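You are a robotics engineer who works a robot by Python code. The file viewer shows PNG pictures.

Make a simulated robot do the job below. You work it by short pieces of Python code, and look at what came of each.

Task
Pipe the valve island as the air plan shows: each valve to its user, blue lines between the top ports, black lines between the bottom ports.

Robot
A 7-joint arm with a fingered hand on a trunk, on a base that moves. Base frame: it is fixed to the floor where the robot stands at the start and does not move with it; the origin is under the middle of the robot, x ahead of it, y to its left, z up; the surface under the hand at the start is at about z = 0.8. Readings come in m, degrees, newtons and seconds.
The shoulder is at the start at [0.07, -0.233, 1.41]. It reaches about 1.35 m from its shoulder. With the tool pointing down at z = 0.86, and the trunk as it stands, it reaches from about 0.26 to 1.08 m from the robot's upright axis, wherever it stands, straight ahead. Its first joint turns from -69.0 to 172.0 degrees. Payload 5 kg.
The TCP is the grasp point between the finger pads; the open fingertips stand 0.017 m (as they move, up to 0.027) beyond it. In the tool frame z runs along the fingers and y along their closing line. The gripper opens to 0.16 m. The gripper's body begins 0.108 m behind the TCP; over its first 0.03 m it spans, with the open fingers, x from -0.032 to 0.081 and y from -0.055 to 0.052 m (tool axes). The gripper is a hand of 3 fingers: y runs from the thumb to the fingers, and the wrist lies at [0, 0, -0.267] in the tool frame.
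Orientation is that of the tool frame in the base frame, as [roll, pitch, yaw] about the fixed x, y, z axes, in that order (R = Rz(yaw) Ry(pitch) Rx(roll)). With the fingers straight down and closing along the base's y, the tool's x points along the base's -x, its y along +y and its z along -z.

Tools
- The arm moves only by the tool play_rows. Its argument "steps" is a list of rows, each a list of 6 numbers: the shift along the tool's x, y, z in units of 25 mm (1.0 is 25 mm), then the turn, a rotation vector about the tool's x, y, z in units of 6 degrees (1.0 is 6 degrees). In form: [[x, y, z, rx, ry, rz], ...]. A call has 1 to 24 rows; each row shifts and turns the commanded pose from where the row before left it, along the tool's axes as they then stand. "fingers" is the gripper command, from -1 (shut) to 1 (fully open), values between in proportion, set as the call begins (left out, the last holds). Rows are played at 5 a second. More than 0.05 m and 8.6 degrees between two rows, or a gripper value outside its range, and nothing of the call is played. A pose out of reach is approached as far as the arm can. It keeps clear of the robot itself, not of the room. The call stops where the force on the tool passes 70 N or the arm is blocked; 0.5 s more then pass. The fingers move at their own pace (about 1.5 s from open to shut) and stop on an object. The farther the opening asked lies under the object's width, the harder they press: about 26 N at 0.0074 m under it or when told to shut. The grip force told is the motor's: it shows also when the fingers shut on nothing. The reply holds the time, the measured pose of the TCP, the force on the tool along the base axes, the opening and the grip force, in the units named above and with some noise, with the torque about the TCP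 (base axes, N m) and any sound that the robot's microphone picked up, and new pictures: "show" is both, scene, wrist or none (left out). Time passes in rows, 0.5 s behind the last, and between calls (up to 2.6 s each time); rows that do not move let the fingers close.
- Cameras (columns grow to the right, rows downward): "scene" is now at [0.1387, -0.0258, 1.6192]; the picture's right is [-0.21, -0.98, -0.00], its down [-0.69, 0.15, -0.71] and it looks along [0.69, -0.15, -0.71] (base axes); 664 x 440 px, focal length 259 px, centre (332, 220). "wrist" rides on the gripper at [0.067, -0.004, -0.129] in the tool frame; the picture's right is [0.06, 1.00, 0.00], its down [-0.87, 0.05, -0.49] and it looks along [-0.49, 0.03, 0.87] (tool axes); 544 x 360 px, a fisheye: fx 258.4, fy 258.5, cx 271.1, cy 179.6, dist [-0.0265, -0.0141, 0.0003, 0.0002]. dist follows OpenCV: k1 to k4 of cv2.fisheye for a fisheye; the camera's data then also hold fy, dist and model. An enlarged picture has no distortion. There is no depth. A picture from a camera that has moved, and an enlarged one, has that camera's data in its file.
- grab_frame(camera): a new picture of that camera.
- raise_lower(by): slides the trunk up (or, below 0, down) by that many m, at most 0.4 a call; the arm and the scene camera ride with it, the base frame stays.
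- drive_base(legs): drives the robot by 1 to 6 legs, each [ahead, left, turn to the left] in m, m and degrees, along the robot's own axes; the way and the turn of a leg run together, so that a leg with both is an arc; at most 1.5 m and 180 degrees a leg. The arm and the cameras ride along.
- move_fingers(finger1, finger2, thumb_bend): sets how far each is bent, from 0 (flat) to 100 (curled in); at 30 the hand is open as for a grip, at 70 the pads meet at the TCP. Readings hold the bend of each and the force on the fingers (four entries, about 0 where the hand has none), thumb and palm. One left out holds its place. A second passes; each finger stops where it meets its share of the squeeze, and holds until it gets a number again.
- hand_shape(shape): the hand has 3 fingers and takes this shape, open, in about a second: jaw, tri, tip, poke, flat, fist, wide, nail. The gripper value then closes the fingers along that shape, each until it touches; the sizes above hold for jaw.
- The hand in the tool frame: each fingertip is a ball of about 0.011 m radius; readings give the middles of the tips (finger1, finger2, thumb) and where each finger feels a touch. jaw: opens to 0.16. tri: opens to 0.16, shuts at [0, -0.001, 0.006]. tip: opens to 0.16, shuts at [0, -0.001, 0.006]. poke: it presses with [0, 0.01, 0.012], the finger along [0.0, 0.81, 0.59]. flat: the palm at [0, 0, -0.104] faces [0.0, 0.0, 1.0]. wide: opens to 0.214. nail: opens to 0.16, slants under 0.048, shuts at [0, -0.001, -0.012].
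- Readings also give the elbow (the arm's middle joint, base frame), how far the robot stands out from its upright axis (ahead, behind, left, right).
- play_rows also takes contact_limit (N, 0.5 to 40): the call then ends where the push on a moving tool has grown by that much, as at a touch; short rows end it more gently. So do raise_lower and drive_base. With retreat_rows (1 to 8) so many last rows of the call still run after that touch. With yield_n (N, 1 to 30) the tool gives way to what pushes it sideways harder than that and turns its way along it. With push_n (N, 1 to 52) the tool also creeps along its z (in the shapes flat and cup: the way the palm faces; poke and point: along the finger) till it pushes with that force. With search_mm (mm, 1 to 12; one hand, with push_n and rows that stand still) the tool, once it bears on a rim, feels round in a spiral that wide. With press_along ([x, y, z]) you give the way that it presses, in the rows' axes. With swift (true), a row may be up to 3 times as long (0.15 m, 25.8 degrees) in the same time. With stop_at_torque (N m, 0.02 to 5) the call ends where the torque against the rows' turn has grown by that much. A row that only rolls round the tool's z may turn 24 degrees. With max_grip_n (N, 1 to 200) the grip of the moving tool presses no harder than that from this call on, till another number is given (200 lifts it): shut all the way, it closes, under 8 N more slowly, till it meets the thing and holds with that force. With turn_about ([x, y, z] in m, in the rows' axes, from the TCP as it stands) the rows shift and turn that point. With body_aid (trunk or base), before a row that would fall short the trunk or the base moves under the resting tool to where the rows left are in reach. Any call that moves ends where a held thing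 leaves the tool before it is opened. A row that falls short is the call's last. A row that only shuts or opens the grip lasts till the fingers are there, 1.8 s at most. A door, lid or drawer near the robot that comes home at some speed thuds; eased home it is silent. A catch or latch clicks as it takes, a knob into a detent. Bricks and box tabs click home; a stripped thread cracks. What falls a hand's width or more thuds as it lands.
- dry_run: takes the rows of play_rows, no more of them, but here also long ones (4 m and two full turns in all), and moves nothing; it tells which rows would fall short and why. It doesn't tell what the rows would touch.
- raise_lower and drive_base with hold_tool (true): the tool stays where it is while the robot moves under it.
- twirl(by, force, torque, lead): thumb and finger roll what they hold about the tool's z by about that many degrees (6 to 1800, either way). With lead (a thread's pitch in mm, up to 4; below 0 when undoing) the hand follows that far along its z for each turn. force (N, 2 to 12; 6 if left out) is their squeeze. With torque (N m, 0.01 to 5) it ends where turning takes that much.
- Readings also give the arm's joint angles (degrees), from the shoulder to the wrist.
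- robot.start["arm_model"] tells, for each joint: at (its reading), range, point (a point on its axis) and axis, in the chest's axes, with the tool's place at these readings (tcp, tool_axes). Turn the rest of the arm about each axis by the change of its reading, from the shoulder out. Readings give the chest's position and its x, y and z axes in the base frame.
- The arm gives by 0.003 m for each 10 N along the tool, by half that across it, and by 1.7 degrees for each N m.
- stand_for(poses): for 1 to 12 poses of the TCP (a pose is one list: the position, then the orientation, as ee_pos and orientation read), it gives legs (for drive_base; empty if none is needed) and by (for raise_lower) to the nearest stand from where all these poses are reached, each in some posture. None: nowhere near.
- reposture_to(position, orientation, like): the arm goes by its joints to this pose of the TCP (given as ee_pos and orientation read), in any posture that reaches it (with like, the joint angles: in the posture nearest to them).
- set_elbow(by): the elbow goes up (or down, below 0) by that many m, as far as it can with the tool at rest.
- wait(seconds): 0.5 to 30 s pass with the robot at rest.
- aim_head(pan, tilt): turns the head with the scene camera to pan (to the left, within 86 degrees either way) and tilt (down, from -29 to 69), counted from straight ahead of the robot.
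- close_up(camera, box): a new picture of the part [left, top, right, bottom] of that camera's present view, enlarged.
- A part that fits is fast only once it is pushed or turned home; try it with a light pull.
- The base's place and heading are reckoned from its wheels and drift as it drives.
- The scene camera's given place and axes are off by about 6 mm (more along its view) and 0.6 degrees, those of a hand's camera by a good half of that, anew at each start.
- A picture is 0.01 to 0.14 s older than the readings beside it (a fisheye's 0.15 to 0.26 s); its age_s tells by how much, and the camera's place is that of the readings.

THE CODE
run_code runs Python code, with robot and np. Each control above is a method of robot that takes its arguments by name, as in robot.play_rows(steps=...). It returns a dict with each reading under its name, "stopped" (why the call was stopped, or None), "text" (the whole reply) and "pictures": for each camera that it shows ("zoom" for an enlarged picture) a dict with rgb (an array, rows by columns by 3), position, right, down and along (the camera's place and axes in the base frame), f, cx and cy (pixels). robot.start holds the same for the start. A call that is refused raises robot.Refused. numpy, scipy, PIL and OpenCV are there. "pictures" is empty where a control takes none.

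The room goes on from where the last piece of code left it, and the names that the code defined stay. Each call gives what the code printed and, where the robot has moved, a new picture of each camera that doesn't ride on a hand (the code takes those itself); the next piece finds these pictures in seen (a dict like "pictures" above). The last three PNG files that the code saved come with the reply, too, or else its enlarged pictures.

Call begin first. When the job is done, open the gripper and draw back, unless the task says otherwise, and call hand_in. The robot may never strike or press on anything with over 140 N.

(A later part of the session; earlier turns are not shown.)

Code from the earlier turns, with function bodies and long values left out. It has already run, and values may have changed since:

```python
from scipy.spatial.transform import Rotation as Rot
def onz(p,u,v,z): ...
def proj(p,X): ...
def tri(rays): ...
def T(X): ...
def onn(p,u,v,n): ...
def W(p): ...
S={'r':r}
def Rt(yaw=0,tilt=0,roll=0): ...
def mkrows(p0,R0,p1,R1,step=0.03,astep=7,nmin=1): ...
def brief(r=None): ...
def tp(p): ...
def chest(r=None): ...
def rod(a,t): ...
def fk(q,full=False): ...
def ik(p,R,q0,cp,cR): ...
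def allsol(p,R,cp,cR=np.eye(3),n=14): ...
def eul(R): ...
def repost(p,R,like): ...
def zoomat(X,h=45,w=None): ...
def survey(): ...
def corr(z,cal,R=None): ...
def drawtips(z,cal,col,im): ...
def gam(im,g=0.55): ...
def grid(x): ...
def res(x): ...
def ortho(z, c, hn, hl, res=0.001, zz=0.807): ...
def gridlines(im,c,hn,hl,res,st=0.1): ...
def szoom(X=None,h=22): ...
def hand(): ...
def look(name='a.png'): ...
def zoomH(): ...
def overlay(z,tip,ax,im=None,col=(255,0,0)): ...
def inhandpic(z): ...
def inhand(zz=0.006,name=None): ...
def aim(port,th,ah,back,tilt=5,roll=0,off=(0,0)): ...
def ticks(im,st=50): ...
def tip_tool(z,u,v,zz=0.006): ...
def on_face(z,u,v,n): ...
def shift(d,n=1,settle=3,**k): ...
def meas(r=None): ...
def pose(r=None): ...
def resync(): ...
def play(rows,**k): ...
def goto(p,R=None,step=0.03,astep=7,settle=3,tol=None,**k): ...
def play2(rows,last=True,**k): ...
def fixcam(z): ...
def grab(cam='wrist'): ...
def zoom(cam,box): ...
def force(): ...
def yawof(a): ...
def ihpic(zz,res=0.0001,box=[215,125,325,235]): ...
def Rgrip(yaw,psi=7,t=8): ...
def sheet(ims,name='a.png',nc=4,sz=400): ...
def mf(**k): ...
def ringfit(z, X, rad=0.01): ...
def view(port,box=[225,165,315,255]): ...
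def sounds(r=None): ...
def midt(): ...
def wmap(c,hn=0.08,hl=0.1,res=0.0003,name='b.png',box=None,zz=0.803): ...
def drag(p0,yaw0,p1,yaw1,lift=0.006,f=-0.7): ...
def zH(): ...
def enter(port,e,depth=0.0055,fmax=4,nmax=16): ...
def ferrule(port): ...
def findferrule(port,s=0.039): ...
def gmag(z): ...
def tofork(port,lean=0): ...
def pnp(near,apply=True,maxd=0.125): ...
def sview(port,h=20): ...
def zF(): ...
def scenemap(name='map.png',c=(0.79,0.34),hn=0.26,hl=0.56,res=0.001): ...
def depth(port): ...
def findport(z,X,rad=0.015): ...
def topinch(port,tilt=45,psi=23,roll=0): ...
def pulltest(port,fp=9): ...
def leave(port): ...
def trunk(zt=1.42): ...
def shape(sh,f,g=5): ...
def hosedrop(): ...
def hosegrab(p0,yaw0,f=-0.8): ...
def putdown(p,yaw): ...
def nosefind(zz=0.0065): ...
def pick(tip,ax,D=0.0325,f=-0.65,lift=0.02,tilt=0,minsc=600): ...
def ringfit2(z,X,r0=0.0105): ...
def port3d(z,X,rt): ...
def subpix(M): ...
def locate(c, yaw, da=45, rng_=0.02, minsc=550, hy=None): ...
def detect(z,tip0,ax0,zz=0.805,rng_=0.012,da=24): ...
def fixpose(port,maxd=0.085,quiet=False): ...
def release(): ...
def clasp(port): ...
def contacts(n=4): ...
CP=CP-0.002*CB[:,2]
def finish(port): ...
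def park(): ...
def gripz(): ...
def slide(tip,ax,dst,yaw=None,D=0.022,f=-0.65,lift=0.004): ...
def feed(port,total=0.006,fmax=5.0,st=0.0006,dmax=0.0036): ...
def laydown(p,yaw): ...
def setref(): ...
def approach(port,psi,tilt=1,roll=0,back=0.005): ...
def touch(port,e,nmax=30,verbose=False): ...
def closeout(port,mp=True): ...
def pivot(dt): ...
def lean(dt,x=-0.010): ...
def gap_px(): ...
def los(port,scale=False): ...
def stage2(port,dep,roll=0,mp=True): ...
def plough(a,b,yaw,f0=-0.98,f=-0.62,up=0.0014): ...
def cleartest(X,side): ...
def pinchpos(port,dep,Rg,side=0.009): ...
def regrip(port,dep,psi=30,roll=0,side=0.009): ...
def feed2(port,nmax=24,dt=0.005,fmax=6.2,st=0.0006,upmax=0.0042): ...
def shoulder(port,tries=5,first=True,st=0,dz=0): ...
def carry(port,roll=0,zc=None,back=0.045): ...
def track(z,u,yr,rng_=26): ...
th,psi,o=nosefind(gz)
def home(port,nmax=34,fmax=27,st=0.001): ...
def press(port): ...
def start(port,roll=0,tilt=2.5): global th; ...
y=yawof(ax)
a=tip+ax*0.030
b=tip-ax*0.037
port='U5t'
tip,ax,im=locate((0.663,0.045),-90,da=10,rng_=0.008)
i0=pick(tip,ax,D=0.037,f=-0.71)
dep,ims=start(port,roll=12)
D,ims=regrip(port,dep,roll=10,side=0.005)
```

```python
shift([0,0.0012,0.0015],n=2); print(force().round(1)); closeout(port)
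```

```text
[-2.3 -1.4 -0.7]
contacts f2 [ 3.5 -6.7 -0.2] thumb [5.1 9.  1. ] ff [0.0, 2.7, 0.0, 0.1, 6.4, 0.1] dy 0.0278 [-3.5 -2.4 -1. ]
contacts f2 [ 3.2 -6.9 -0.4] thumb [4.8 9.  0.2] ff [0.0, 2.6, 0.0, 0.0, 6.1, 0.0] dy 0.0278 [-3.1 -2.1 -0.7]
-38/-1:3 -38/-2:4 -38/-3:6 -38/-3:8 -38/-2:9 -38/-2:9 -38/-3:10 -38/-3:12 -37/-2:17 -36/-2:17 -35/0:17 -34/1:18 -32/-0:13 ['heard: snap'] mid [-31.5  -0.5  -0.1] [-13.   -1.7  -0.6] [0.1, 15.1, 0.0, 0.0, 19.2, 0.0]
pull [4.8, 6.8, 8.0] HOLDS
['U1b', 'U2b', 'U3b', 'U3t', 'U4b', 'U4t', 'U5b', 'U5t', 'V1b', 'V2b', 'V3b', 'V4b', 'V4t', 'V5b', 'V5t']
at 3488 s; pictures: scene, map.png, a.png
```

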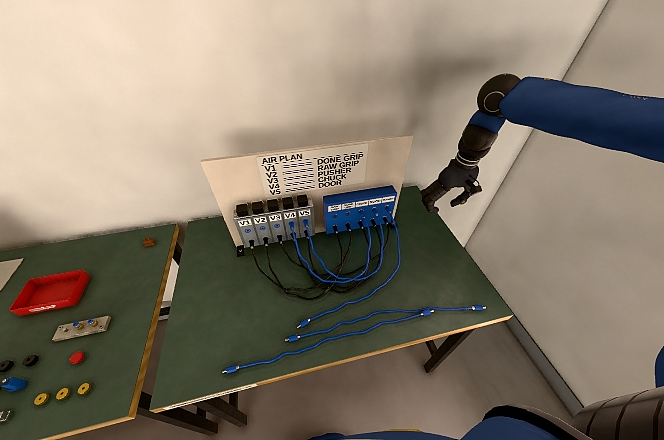

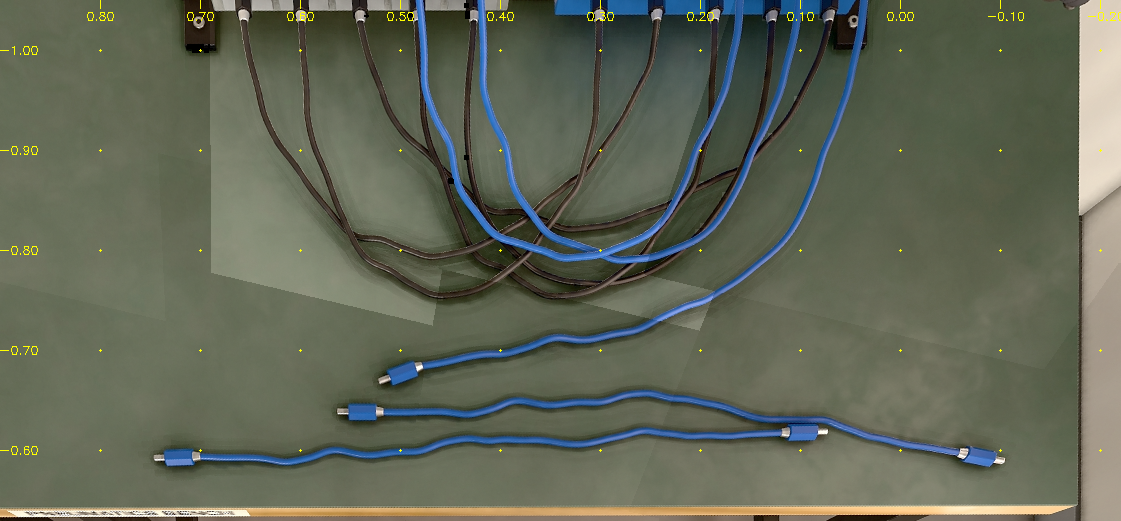

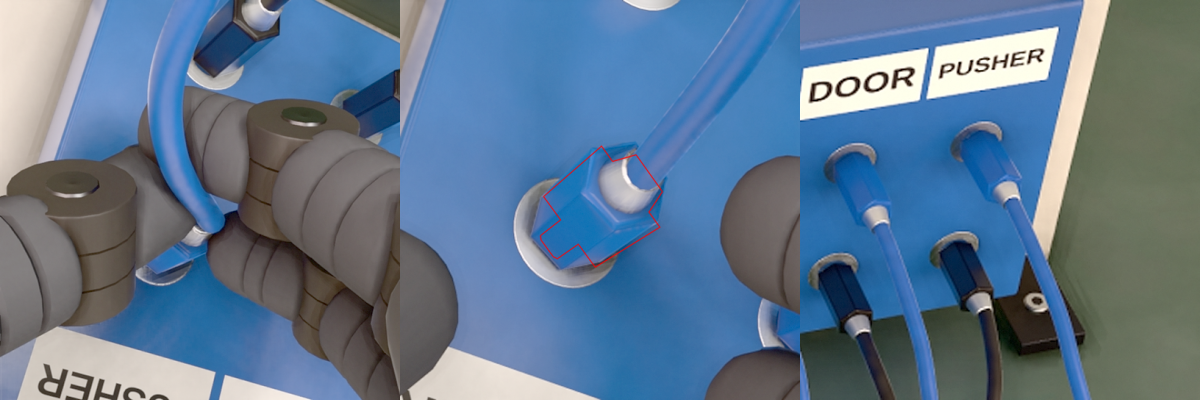

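```python
port='V3t'
goto([0.74,0.35,1.08],Rt(45),settle=0)
tip,ax,im=locate((0.681,0.49),110,da=12,rng_=0.012); i0=pick(tip,ax,D=0.037,f=-0.71); carry(port,roll=-9,back=0.075,zc=1.03); dep,ims=start(port,roll=-9); sheet([i0]+ims+[sview(port)],nc=3)
```

```text
located [0.6731 0.5121 0.805 ] 110.0 1146
STOPPED stopped in row 7: the force on the tool changed by as much as was asked; the commanded pos
down [0.6841 0.4791 0.7985] score 1307
tips [[0.0144, 0.0084, -0.0107], [-0.0147, 0.0164, -0.0121], [0.0005, -0.0162, -0.0125]] ff [0.1, 1.7, 0.0, 0.0, 4.5, 0.1] gap 0.0054 4.9 {'touch': [None, [-0.0155, 0.0062, -0.0084], [0.0006, -0.0096, -0.008]]}
tips [[0.0144, 0.0084, -0.0107], [-0.0147, 0.0164, -0.0121], [0.0005, -0.0162, -0.0125]] ff [0.2, 1.9, 0.0, 0.0, 4.3, 0.1] gap 0.0051 5.0 {'touch': [None, [-0.0167, 0.0068, -0.0077], [0.0015, -0.0089, -0.0077]]}
nose [0.0299 0.0003 0.0078] yaw 5.5 score 229
nose length seen 8.1
ref -0.3 -50.6 54 58 90
aligned [ 6.2 -1.   1. ] (0.0, -1.2, 0) [-0.1 -0.  -0.2] (np.float64(0.006180694358070893), 70)
5.5,-0.6,0.1 | 4.8,0.4,0.5 | 4.1,0.0,-0.4 | 3.4,-0.2,0.6
touch [ 3.4 -0.2  0.6] (0.0, -3.0, 0) [-0.1 -0.2  0.1] 0.8 3.1 66
feed tilt 3.3 d0 -0.6 0.4:1.6/0.1N(-7) 0.4:1.7/0.5N(-7) 0.7:2.7/0.4N(-7) ^0.8:3.4/0.7N(-6) ^1.0:2.3/-0.0N(-7) 1.1:2.6/0.2N(-8) ^1.4:3.8/-0.6N(-9) 1.3:3.6/-1.0N(-9) 1.8:5.9/-0.7N(-11) 1.9:5.9/-0.4N(-11) 2.2:7.1/-0.6N(-12) ^2.7:6.3/-1.6N(-14) [-6.3 -0.6 -1.6] [0.2, 4.8, 0.1, 0.0, 6.0, 0.1]
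at 3544 s; pictures: scene, a.png
```

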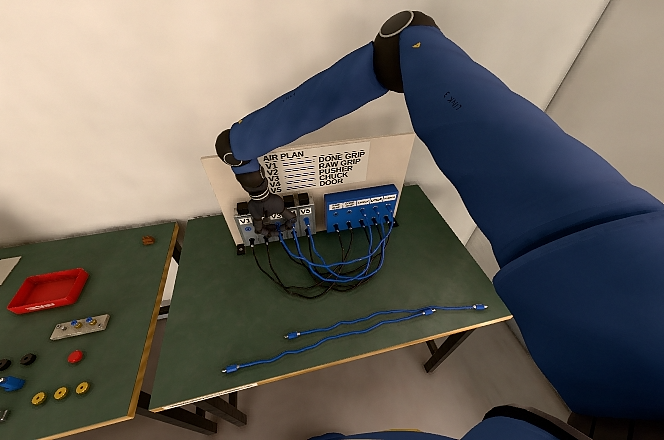

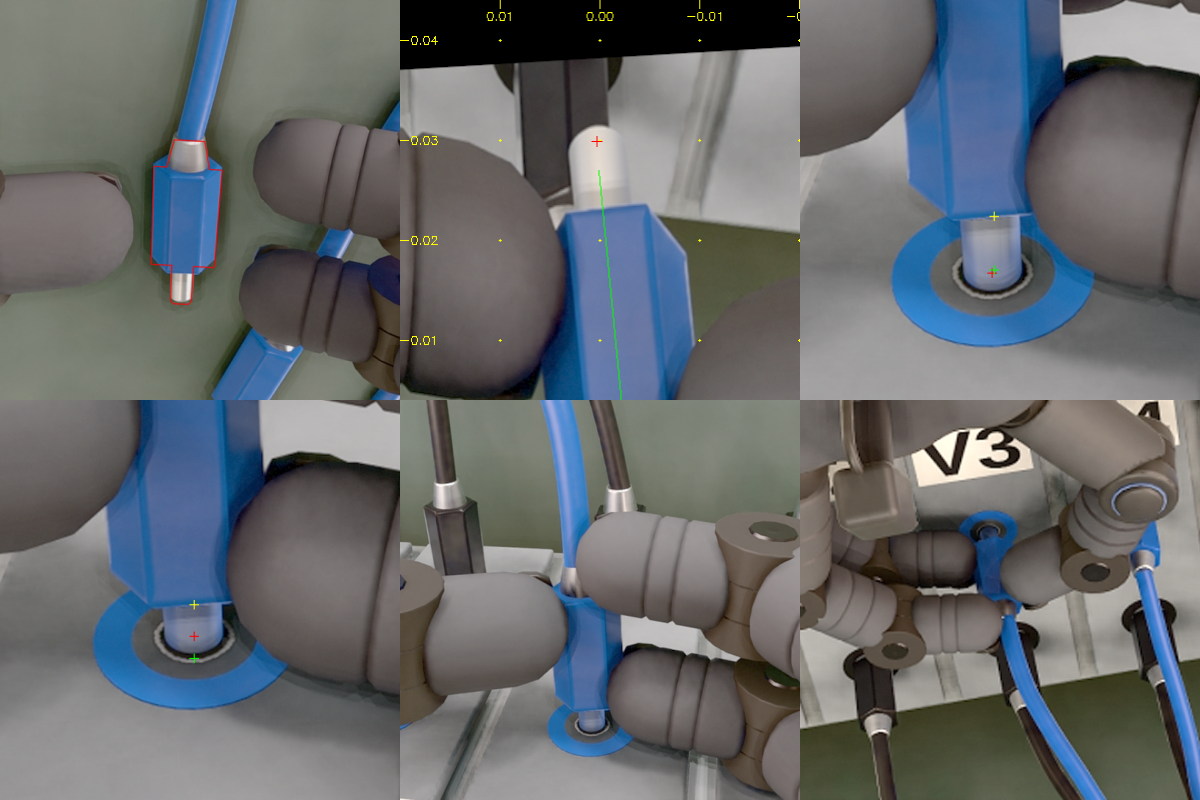

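```python
def dpx():
    tl=np.degrees(np.arcsin(np.clip(-pose()[1][2,0],-1,1))); return (52-(tl-2.5)*2.9-S['g'])/(7.2-(tl-2.5)*0.11)*0.001
ims=[]
for d in ([0,-0.0008,0],[0,-0.0008,0],[0,0.0012,0],[0,0.0012,0],[0,-0.0008,0]):
    f=force()-S['f0']; d=np.array(d,float); d[0]=0.0005 if f[0]>-6 else 0
    shift(d,settle=4); e,sl,im=los(port); ims.append(im); f=force()-S['f0']; print(round(dpx()*1000,1),sl,f.round(1),S['r']['finger forces'],S['r']['touch'][1])
    if dpx()>0.0046 or sl[1]<-30: break
sheet(ims[-2:]+[zH(),sview(port,12)])
```

```text
2.8 (0.0, -13.7, 0) [-4.9  0.9 -1.4] [0.2, 5.0, 0.0, 0.1, 5.7, 0.0] [-0.0189, 0.008, -0.0042]
3.2 (0.0, -14.1, 0) [-6.9  1.  -1.2] [0.3, 6.4, 0.1, 0.0, 5.8, 0.0] [-0.0261, 0.0641, -0.0528]
3.3 (0.0, -13.9, 0) [-5.8  0.3 -1.5] [0.2, 6.2, 0.0, 0.0, 5.9, 0.1] [-0.0259, 0.0632, -0.0534]
3.5 (0.0, -14.5, 0) [-8.5 -1.7 -1.3] [0.1, 7.9, 0.0, 0.0, 6.7, 0.0] [-0.0256, 0.0632, -0.0529]
3.7 (0.0, -15.0, 0) [-8.2 -0.4 -2.7] [0.2, 8.3, 0.0, 0.0, 6.2, 0.0] [-0.026, 0.064, -0.0532]
at 3550 s; pictures: scene, a.png
```

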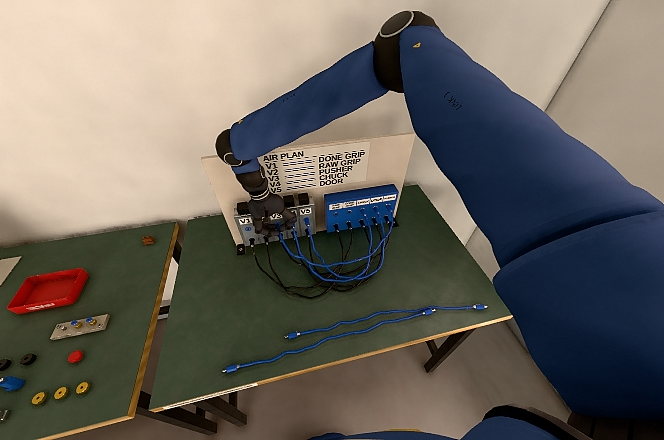

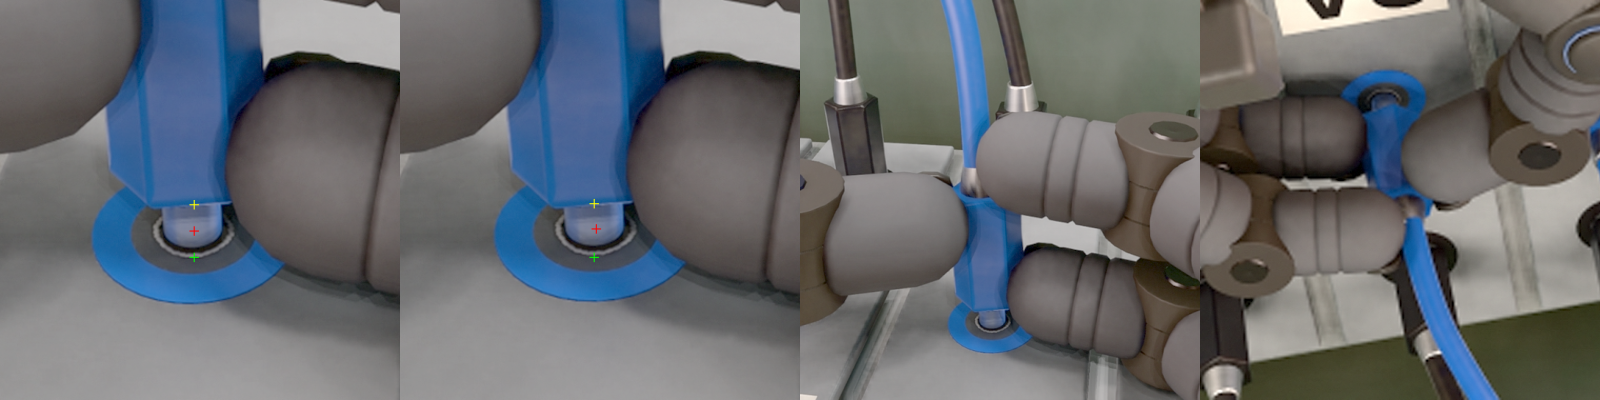

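```python
def turn(dy,dt,x=-0.008):
    p,R=pose(); a=np.array([x,th[1],th[2]]); t=p+R@a; R2=Rot.from_euler('zy',[dy,-dt],degrees=True).as_matrix()@R
    goto(t-R2@a,R2,step=0.001,astep=0.8,settle=4); d=R2@(th-CP); S['los']=d/d[0]
shift([-0.0006,0,-0.0005],settle=2)
for i in range(2):
    turn(0.9,1.0); e,sl,im=los(port); f=force()-S['f0']; print(round(dpx()*1000,1),sl,f.round(1),S['r']['finger forces'],S['r']['touch'][1])
dep,i2=feed2(port); hand(); sheet([im,i2[-1],zH(),sview(port,12)])
```

```text
3.5 (0.0, -14.7, 0) [-5.   0.2 -0.6] [0.2, 4.7, 0.0, 0.0, 6.5, 0.0] [-0.0191, 0.007, -0.0041]
3.2 (0.0, -14.5, 0) [-4.6 -0.5 -0. ] [0.2, 2.4, 0.0, 0.1, 6.6, 0.0] [-0.0195, 0.0071, -0.0046]
feed tilt 5.3 d0 3.2 3.2:5.4/0.6N(-15) 3.4:7.5/-0.5N(-16) ^3.4:7.5/-0.5N(-16) ^3.5:7.8/-0.6N(-16) ^3.9:7.2/-1.6N(-20) [-7.2  0.1 -1.6] [0.6, 3.5, 0.0, 0.0, 6.2, 0.0]
tips [[0.0144, 0.0071, -0.0112], [-0.0151, 0.0147, -0.011], [-0.0007, -0.0158, -0.0127]] ff [0.6, 3.5, 0.0, 0.0, 6.2, 0.0] gap 0.003 5.2 {'touch': [[0.007, 0.0028, -0.0082], [-0.019, 0.0084, -0.0033], [0.002, -0.0087, -0.0052]]}
at 3558 s; pictures: scene, a.png
```

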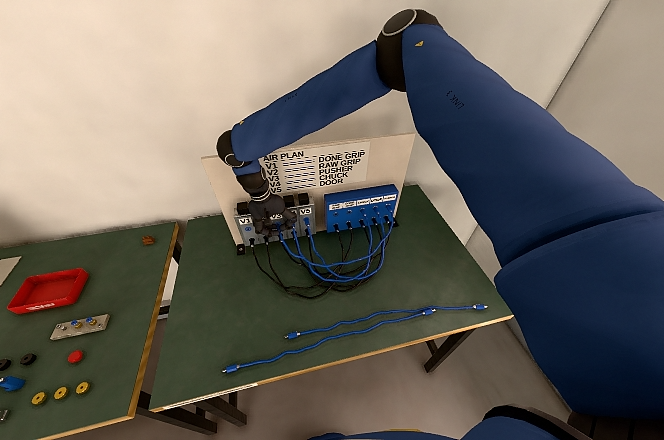

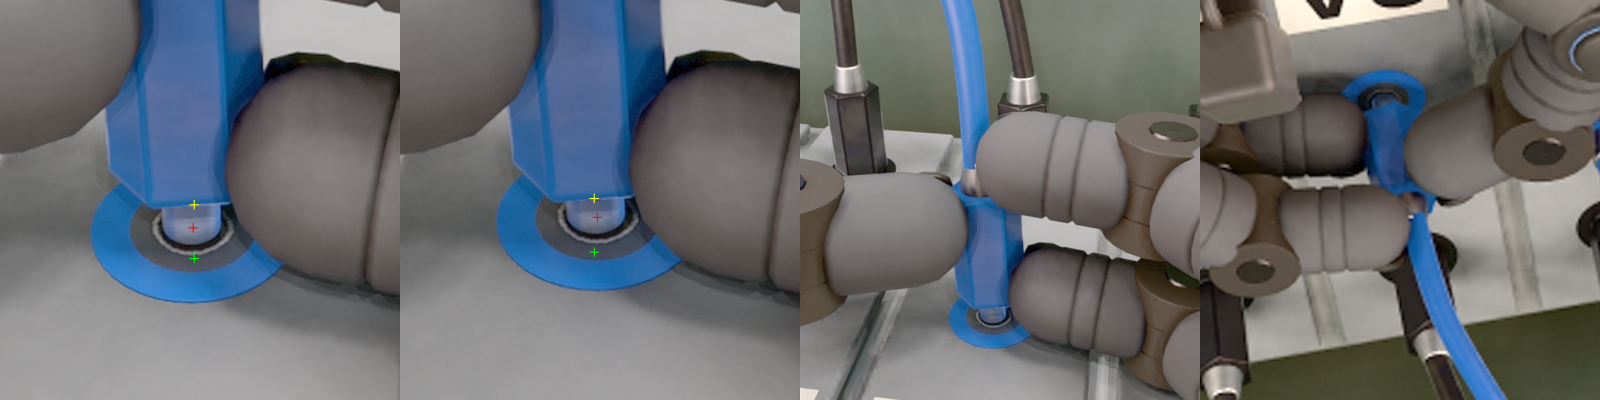

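```python
ims=[]
for i in range(6):
    f=force()-S['f0']; d=np.array([0.0005 if f[0]>-8 else 0,np.clip(f[1]*0.0003,-0.0004,0.0004),0.0005 if f[2]>-1.7 else 0])
    shift(d,settle=4); e,sl,im=los(port); ims.append(im); f=force()-S['f0']; print(round(dpx()*1000,1),sl,f.round(1),S['r']['finger forces'],S['r']['touch'][1])
    if dpx()>0.0047 or sl[1]<-33 or S['r']['touch'][1][1]>0.03: break
dep=dpx(); sheet(ims[-2:]+[zH(),sview(port,12)])
```

```text
4.0 (0.0, -20.0, 0) [-7.4 -0.1 -1.5] [0.5, 3.6, 0.1, 0.0, 6.4, 0.0] [-0.0193, 0.0083, -0.003]
4.6 (0.0, -23.7, 0) [-7.6 -0.9 -2.1] [0.5, 3.8, 0.0, 0.0, 6.5, 0.0] [-0.0194, 0.0078, -0.0017]
4.7 (0.0, -23.4, 0) [-7.7 -0.8 -1.4] [0.5, 4.0, 0.0, 0.0, 6.5, 0.0] [-0.0193, 0.0078, -0.0021]
at 3562 s; pictures: scene, a.png
```

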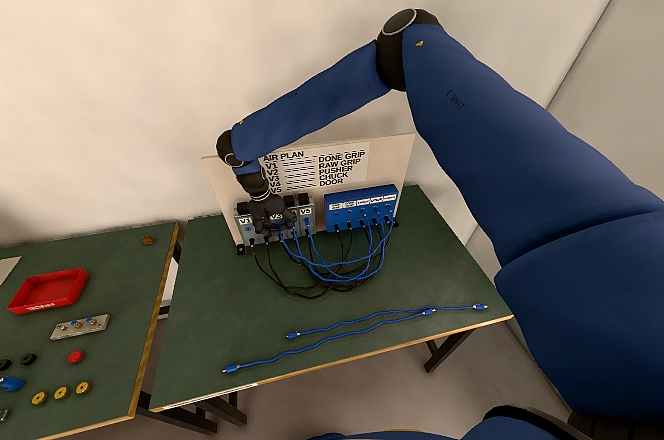

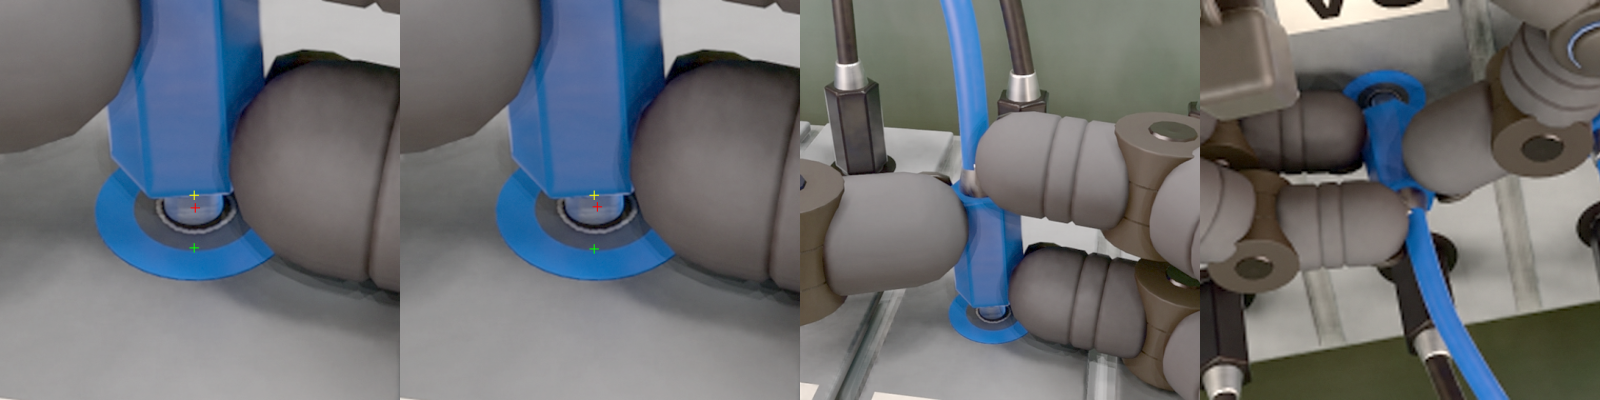

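```python
shift([0,0,-0.0004],settle=1); D,ims=regrip(port,dep); sheet(ims[:4])
```

```text
fix [-0.4 -0.1 -0.2] [('V2b', 77), ('V3b', 51), ('V3t', 85), ('V4b', 50), ('V4t', 82)] [0.3 0.1 0.1 0.1 0.2]
fix [0.5 0.  0.5] [('V2b', 83), ('V2t', 60), ('V3b', 57), ('V3t', 85), ('V4b', 54), ('V4t', 79)] [0.3 0.2 0.2 0.2 0.1 0.3]
fix [-0.3 -1.2 -0.4] [('V2t', 109), ('V3b', 64), ('V3t', 71), ('V4b', 62)] [0.1 0.1 0.2 0.1]
[ 0.2 -0.2 -0.4]
contacts f2 [ 2.6 -8.2 -2.4] thumb [ 2.8  9.3 -1.9] ff [0.1, 0.9, 0.0, 0.1, 2.8, 0.1] dy 0.0296 [ 0.4 -0.5  0.4]
  mid [-36.3  -1.7   1.7]
contacts f2 [ 3.3 -8.8  0.2] thumb [ 4.7  9.2 -0.3] ff [0.0, 2.1, 0.0, 0.0, 3.0, 0.0] dy 0.0306 [ 0.2 -1.   0.4]
  mid [-37.9  -1.1  -1.3]
at 3595 s; pictures: scene, a.png
```

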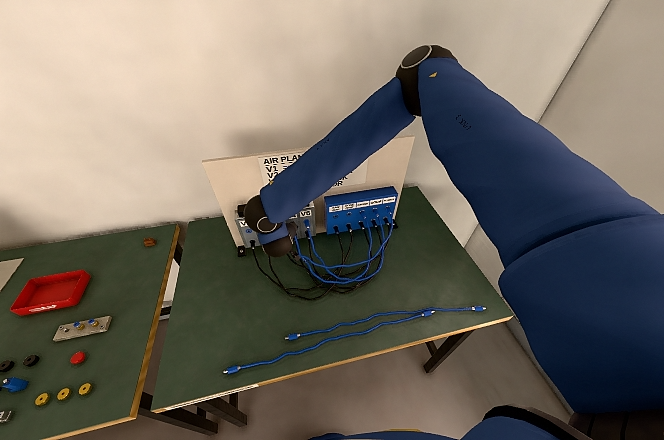

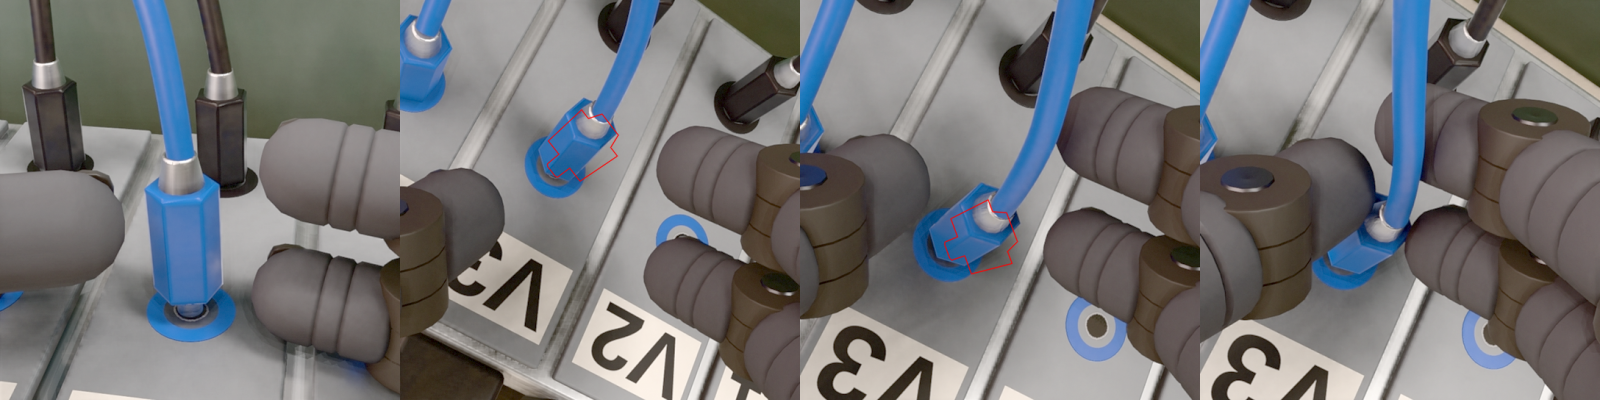

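```python
closeout(port)
```

```text
contacts f2 [ 4.3 -6.9 -0.9] thumb [4.5 9.4 0.1] ff [0.1, 2.9, 0.0, 0.0, 4.5, 0.0] dy 0.0288 [ 0.1 -1.1  0.7]
contacts f2 [ 4.  -6.6 -0.8] thumb [6.5 6.6 1.9] ff [0.0, 3.5, 0.1, 0.1, 5.6, 0.0] dy 0.0246 [-3.  -0.9 -0.5]
-39/-2:5 -39/-2:6 -38/-2:7 -38/-2:9 -38/-2:9 -39/-1:10 -38/-1:11 -37/-1:13 -36/1:14 -34/-1:10 ['heard: snap'] mid [-34.2   1.2  -0.9] [-10.3   0.1   1. ] [0.0, 15.6, 0.1, 0.0, 14.5, 0.1]
pull [4.4, 5.3, 7.0, 8.6] HOLDS
['U1b', 'U2b', 'U3b', 'U3t', 'U4b', 'U4t', 'U5b', 'U5t', 'V1b', 'V2b', 'V3b', 'V3t', 'V4b', 'V4t', 'V5b', 'V5t']
at 3638 s; pictures: scene, map.png, a.png
```

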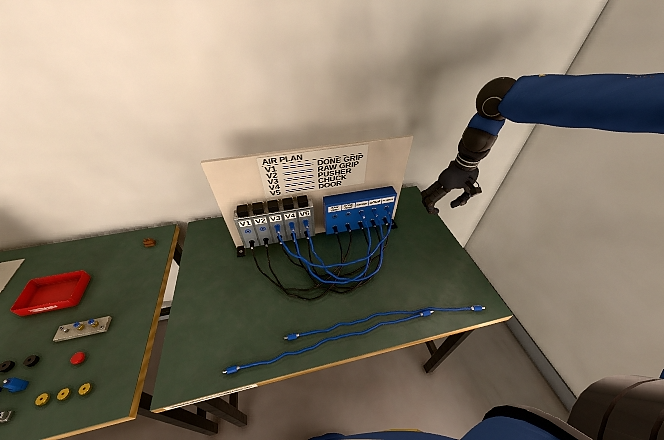

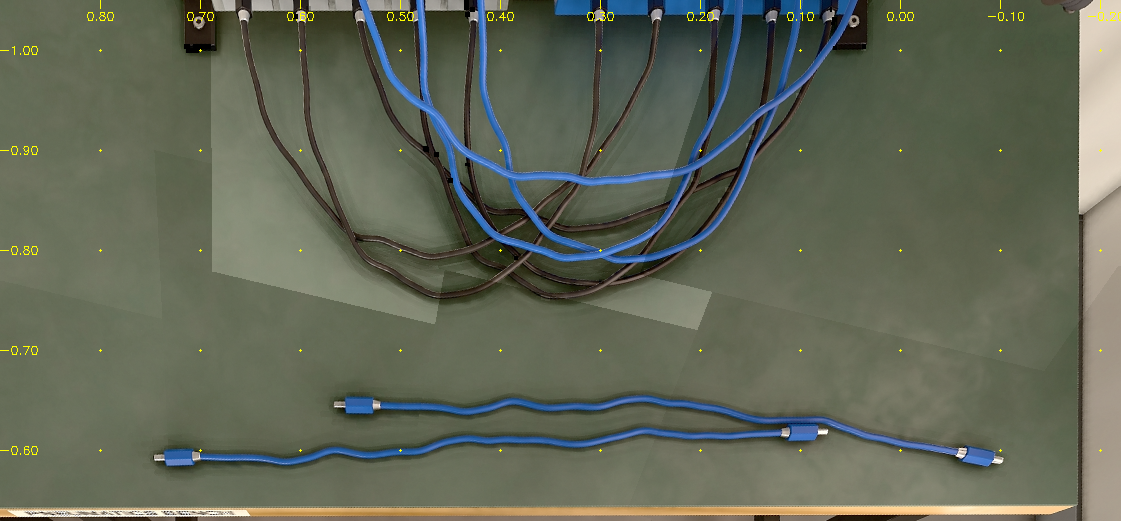

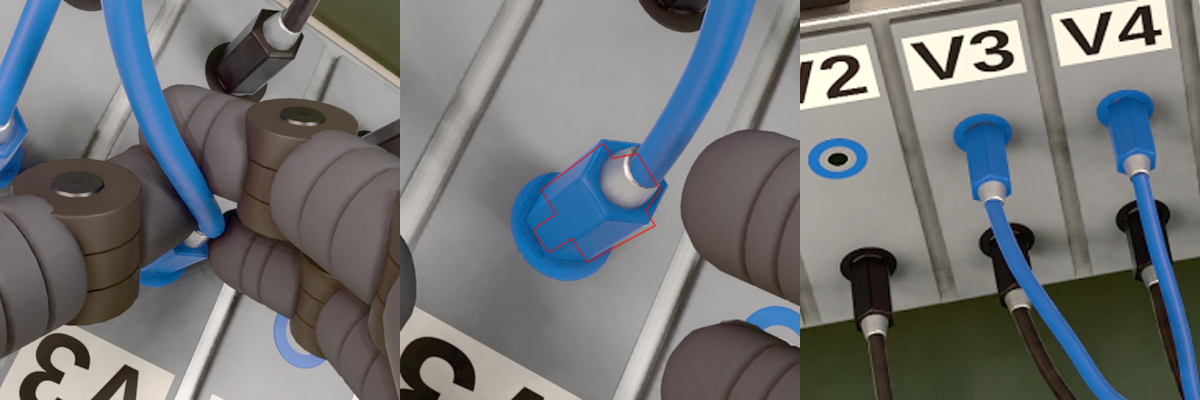

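```python
port='U2t'
goto([0.70,-0.06,0.98],Rt(-65),settle=0)
tip,ax,im=locate((0.597,-0.086),-103,da=12,rng_=0.012); print(S['r']['joint angles']); i0=pick(tip,ax,D=0.0362,f=-0.71); carry(port,roll=-9,back=0.075,zc=1.03); dep,ims=start(port,roll=-9); sheet([i0]+ims+[sview(port)],nc=3)
```

```text
located [ 0.5949 -0.1063  0.805 ] -101.0 1149
[92.9, 88.5, -122.3, 122.8, -64.8, -15.7, 132.4]
STOPPED stopped in row 7: the force on the tool changed by as much as was asked; the commanded pos
down [ 0.6048 -0.0688  0.7991] score 1153
tips [[0.0154, 0.0074, -0.0119], [-0.0146, 0.015, -0.0118], [0.0006, -0.019, -0.0132]] ff [0.0, 2.1, 0.0, 0.0, 4.6, 0.1] gap 0.0061 5.0 {'touch': [None, [-0.0159, 0.0073, -0.0096], [0.001, -0.0101, -0.009]]}
tips [[0.0155, 0.0079, -0.0111], [-0.0153, 0.0164, -0.012], [0.0004, -0.0178, -0.0128]] ff [0.0, 2.3, 0.1, 0.0, 5.1, 0.0] gap 0.0054 5.0 {'touch': [None, [-0.0168, 0.0064, -0.0071], [0.0011, -0.0091, -0.009]]}
nose [ 0.0348 -0.0011  0.0071] yaw 3.5 score 378
nose length seen 8.4
ref -0.2 -51.3 54 50 90
aligned [4.6 0.4 0.5] (0.0, -0.3, 0) [ 0.1  0.2 -0.3] (np.float64(0.004637053252512957), 101)
2.1,-0.2,-0.3 | 1.7,0.4,0.6 | 1.3,-0.2,-0.6 | 0.9,-0.4,-0.2 | 0.5,0.2,-1.0
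touch [ 0.5  0.2 -1. ] (0.0, 1.4, 0) [-0.5  0.8  0.3] 1.2 -0.5 99
feed tilt 2.9 d0 0.8 0.9:0.8/0.5N(0) 1.5:1.5/0.6N(0) 1.8:2.0/0.0N(-1) 1.8:2.6/-0.1N(0) 1.9:2.8/0.2N(0) 2.3:3.3/-0.0N(-2) 2.6:4.9/-0.0N(-4) 2.6:4.9/-0.1N(-4) 2.6:5.1/-0.3N(-8) 2.6:4.9/0.2N(-13) 2.9:3.8/0.7N(-24) 3.2:4.4/-0.1N(-27) 3.1:4.0/1.0N(-27) 3.4:6.1/0.1N(-29) 3.4:7.8/0.6N(-29) ^3.6:10.3/0.7N(-31) [-10.3   0.2   0.7] [0.2, 4.1, 0.0, 0.1, 5.7, 0.1]
at 3702 s; pictures: scene, a.png
```

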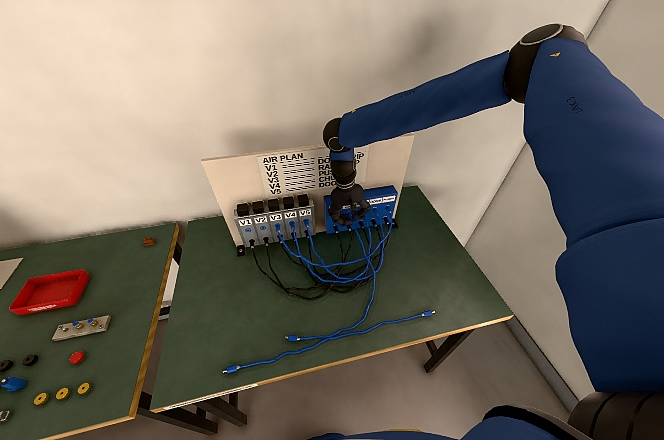

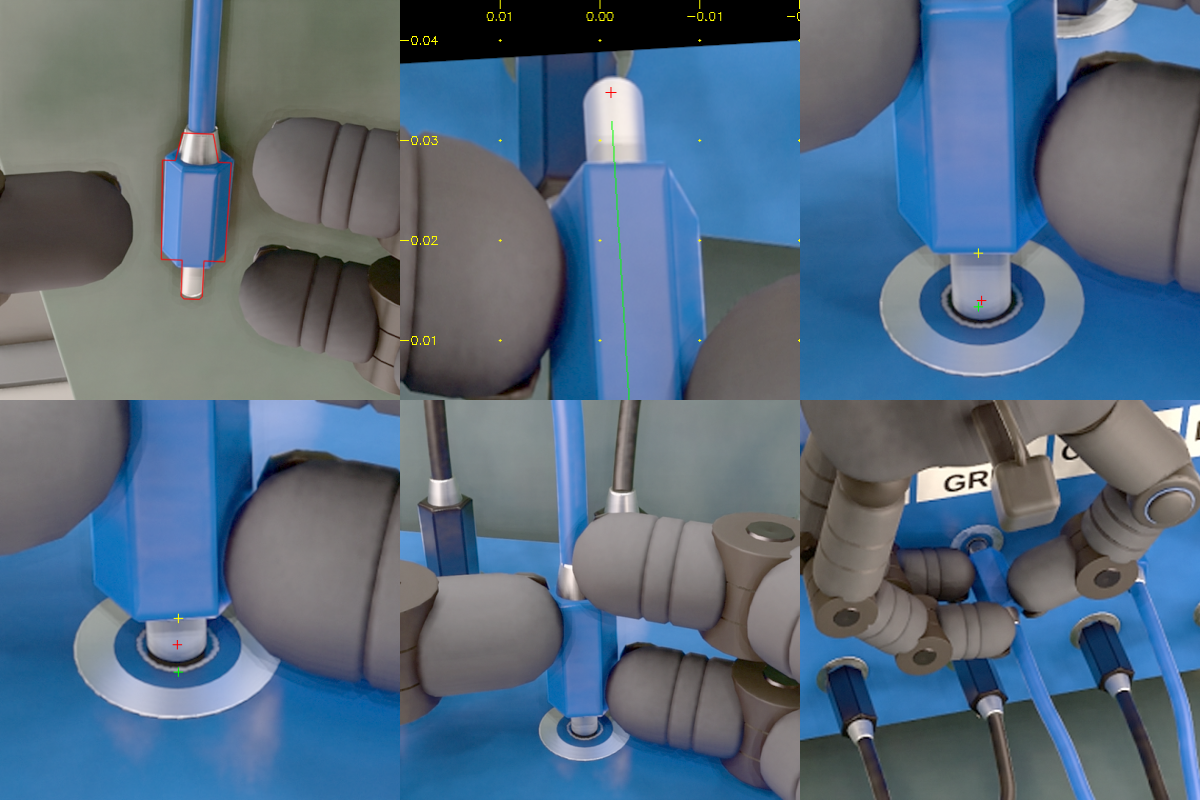

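```python
hand()
def deepen(port,n=9,fm=7.5):
    ims=[]; e,sl0,im=los(port)
    for i in range(n):
        f=force()-S['f0']; tc=S['r']['touch'][1]
        if tc and tc[1]>0.03: turn(0.7,0.9)
        else: shift(np.array([0.0005 if f[0]>-fm+1 else -0.0005 if f[0]<-fm-1 else 0,np.clip(f[1]*0.0003,-0.0004,0.0004),0.0006 if f[2]>-1.7 else 0]),settle=4)
        e,sl,im=los(port); ims.append(im); f=force()-S['f0']; print(round(dpx()*1000,1),sl,f.round(1),S['r']['finger forces'],S['r']['touch'][1])
        if dpx()>0.0047 or sl[1]<sl0[1]-16: break
    return dpx(),ims
dep,ims=deepen(port); sheet(ims[-2:]+[zH(),sview(port,12)])
```

```text
tips [[0.0149, 0.0067, -0.0107], [-0.0145, 0.0148, -0.0114], [-0.0002, -0.0172, -0.0133]] ff [0.2, 4.1, 0.0, 0.1, 5.7, 0.1] gap 0.0036 5.2 {'touch': [[0.0062, 0.0031, -0.0098], [-0.016, 0.0074, -0.0064], [0.0014, -0.009, -0.0069]]}
3.8 (0.0, -33.6, 0) [-8.1 -0.  -0.7] [0.2, 3.3, 0.0, 0.1, 4.8, 0.0] [-0.0162, 0.0074, -0.0073]
3.9 (0.0, -34.0, 0) [-7.7  0.  -0.3] [0.4, 3.4, 0.0, 0.0, 4.9, 0.0] [-0.0158, 0.0068, -0.007]
4.2 (0.0, -37.0, 0) [-5.3 -1.2 -0.4] [0.1, 2.6, 0.0, 0.0, 4.9, 0.0] [-0.0157, 0.0057, -0.0069]
4.5 (0.0, -40.1, 0) [-6.4 -0.7 -1.2] [0.0, 2.8, 0.0, 0.0, 4.4, 0.0] [-0.0163, 0.0057, -0.0073]
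4.5 (0.0, -40.2, 0) [-6.6 -0.4 -1. ] [0.0, 2.9, 0.0, 0.0, 4.5, 0.0] [-0.0158, 0.0054, -0.0067]
5.0 (0.0, -41.4, 0) [-6.2  0.4 -1.2] [0.2, 3.6, 0.1, 0.1, 4.1, 0.1] [-0.0158, 0.0062, -0.0063]
at 3709 s; pictures: scene, a.png
```

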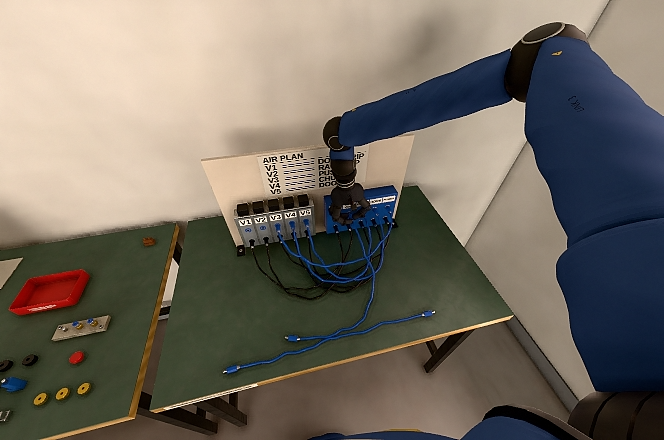

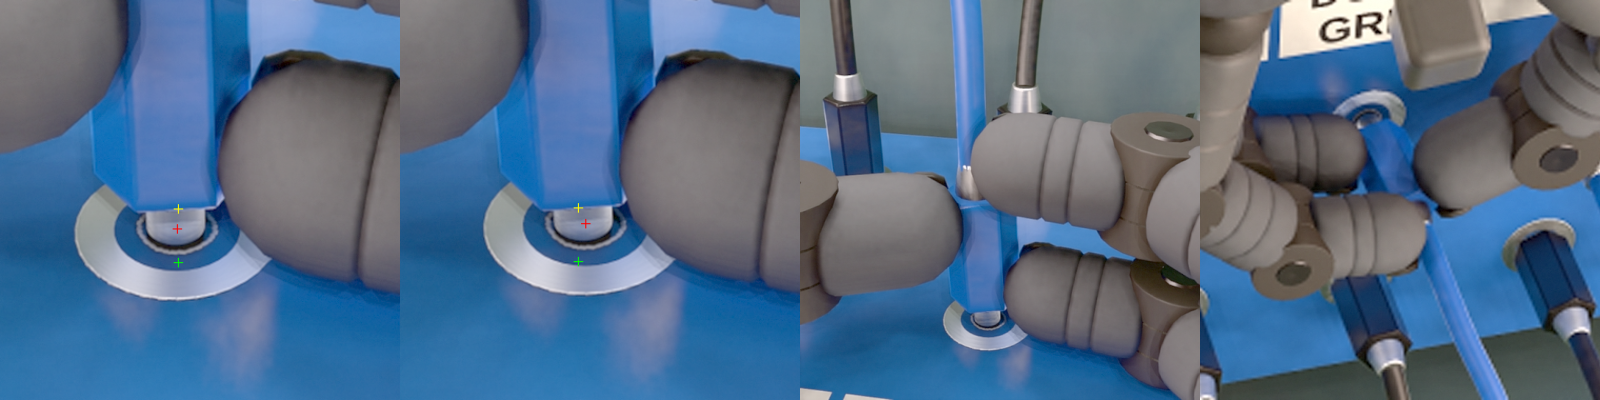

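```python
D,ims=regrip(port,0.0047); sheet(ims[:4])
```

```text
fix [-0.2 -0.6 -0.3] [('U1b', 71), ('U2b', 60), ('U2t', 84), ('U3t', 85)] [0.4 0.1 0.1 0.3]
fix [-0.1  0.1 -1.3] [('U1b', 63), ('U1t', 53), ('U2b', 52), ('U2t', 83), ('U3b', 57), ('U3t', 86)] [0.3 0.3 0.1 0.1 0.1 0.3]
fix [-0.3 -0.1  1.6] [('U1t', 93), ('U2b', 58), ('U2t', 61), ('U3b', 82)] [0.3 0.2 0.3 0.2]
[-0.1 -0.2  0. ]
contacts f2 [ 3.7 -7.1 -0.1] thumb [5.1 8.8 1.3] ff [0.0, 2.4, 0.1, 0.0, 3.6, 0.1] dy 0.028 [-0.4 -0.6  0.3]
  mid [-40.4  -0.6  -0.9]
at 3737 s; pictures: scene, a.png
```

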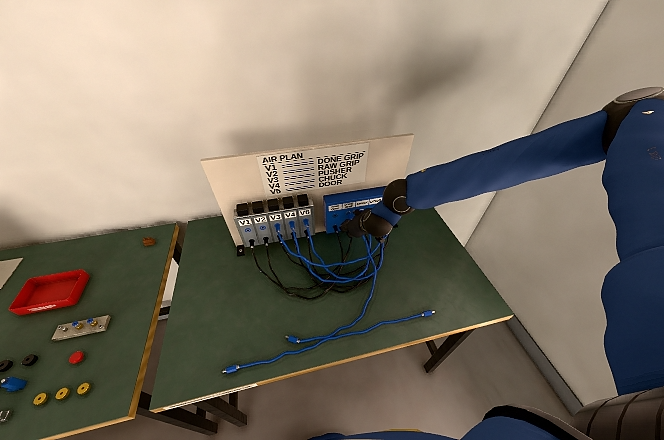

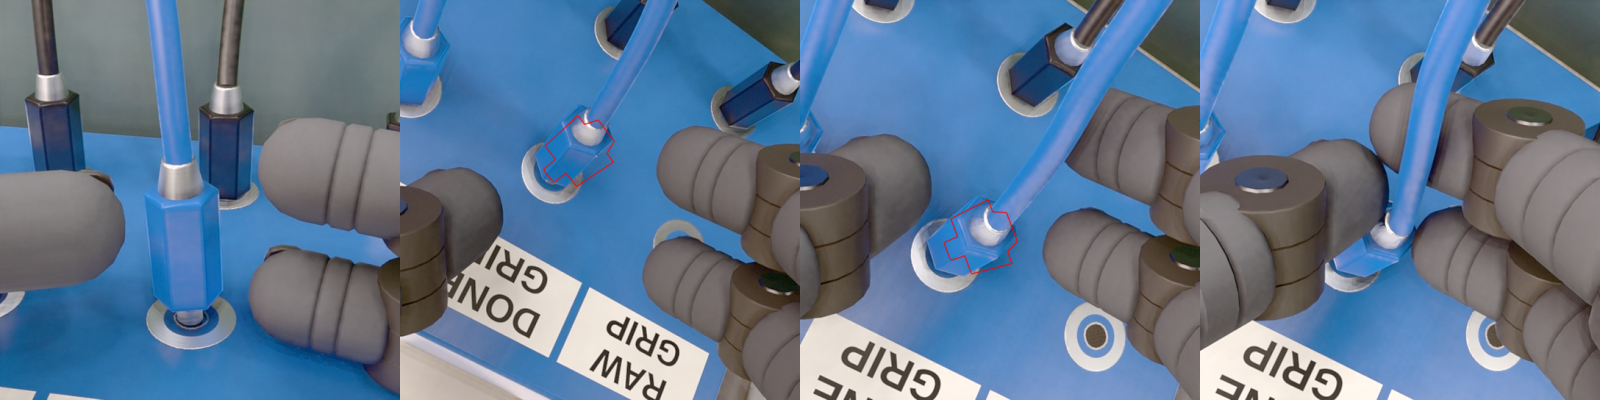

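```python
closeout(port)
```

```text
contacts f2 [ 4.2 -7.7  0.5] thumb [6.3 6.2 1.7] ff [0.0, 6.1, 0.0, 0.0, 6.3, 0.0] dy 0.0242 [-1.9 -0.8 -0. ]
contacts f2 [ 4.2 -7.6 -1.3] thumb [6.7 5.3 0.6] ff [0.0, 3.5, 0.0, 0.1, 5.3, 0.0] dy 0.0254 [-3.4 -1.5 -0.1]
-41/-2:4 -41/-2:6 -41/-3:7 -40/-2:10 -39/-2:10 -39/-2:10 -38/-2:10 -38/-2:12 -36/-3:10 -35/-2:9 ['heard: snap'] mid [-34.7   1.6  -2.2] [-9.   0.5 -0.5] [0.0, 15.7, 0.1, 0.1, 11.9, 0.0]
pull [3.0, 6.8, 8.7] HOLDS
['U1b', 'U2b', 'U2t', 'U3b', 'U3t', 'U4b', 'U4t', 'U5b', 'U5t', 'V1b', 'V2b', 'V3b', 'V3t', 'V4b', 'V4t', 'V5b', 'V5t']
at 3777 s; pictures: scene, map.png, a.png
```

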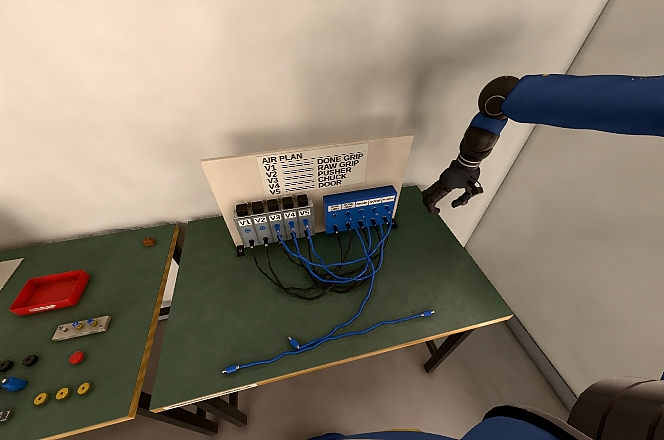

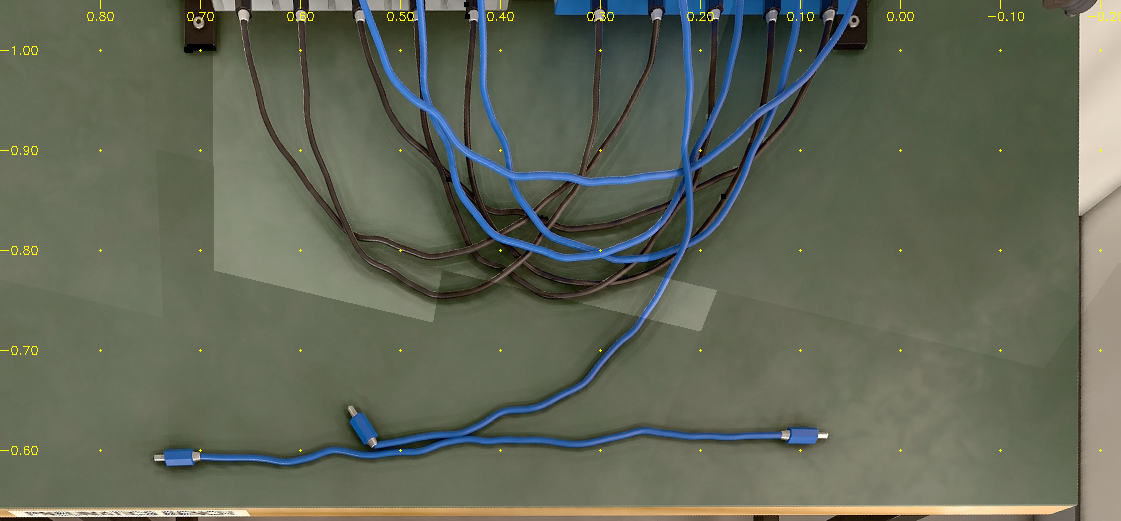

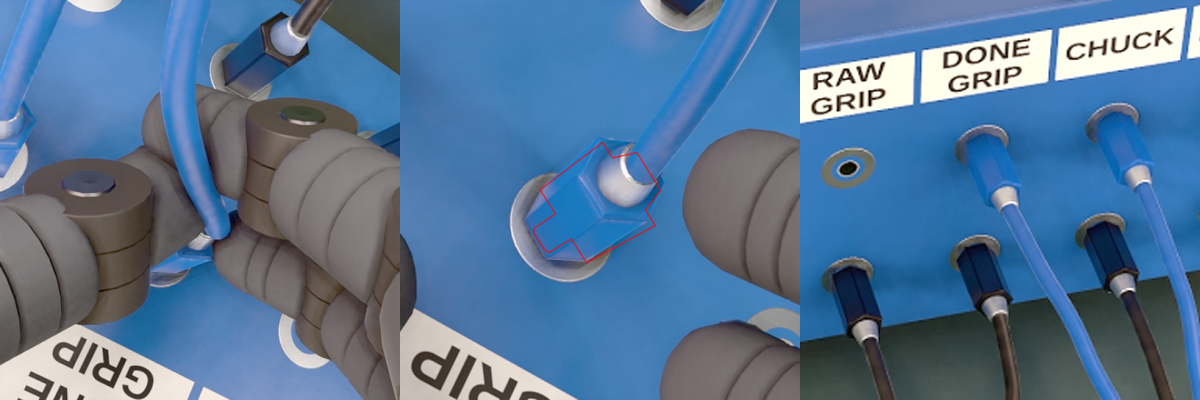

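```python
goto([0.72,0.40,1.08],Rt(45),settle=0); goto([0.63,0.57,0.92],Rt(90),settle=0)
i0=plough((0.625,0.578),[(0.601,0.574)],90,f0=-0.98,f=-0.98); S['r']=robot.hand_shape(shape='nail')
goto([0.625,0.55,0.90],Rt(70),fingers=0.3,max_grip_n=20); z=wmap((0.62,0.58),0.075,0.15,res=0.0003,box=[110,20,430,340])
```

```text
STOPPED stopped in row 6: the force on the tool changed by as much as was asked; the commanded pos
landed [0.6283 0.579  0.8188]
[0.601  0.5739 0.819 ] [ 1.1 -0.1  1.7]
at 3805 s; pictures: scene, b.png
```

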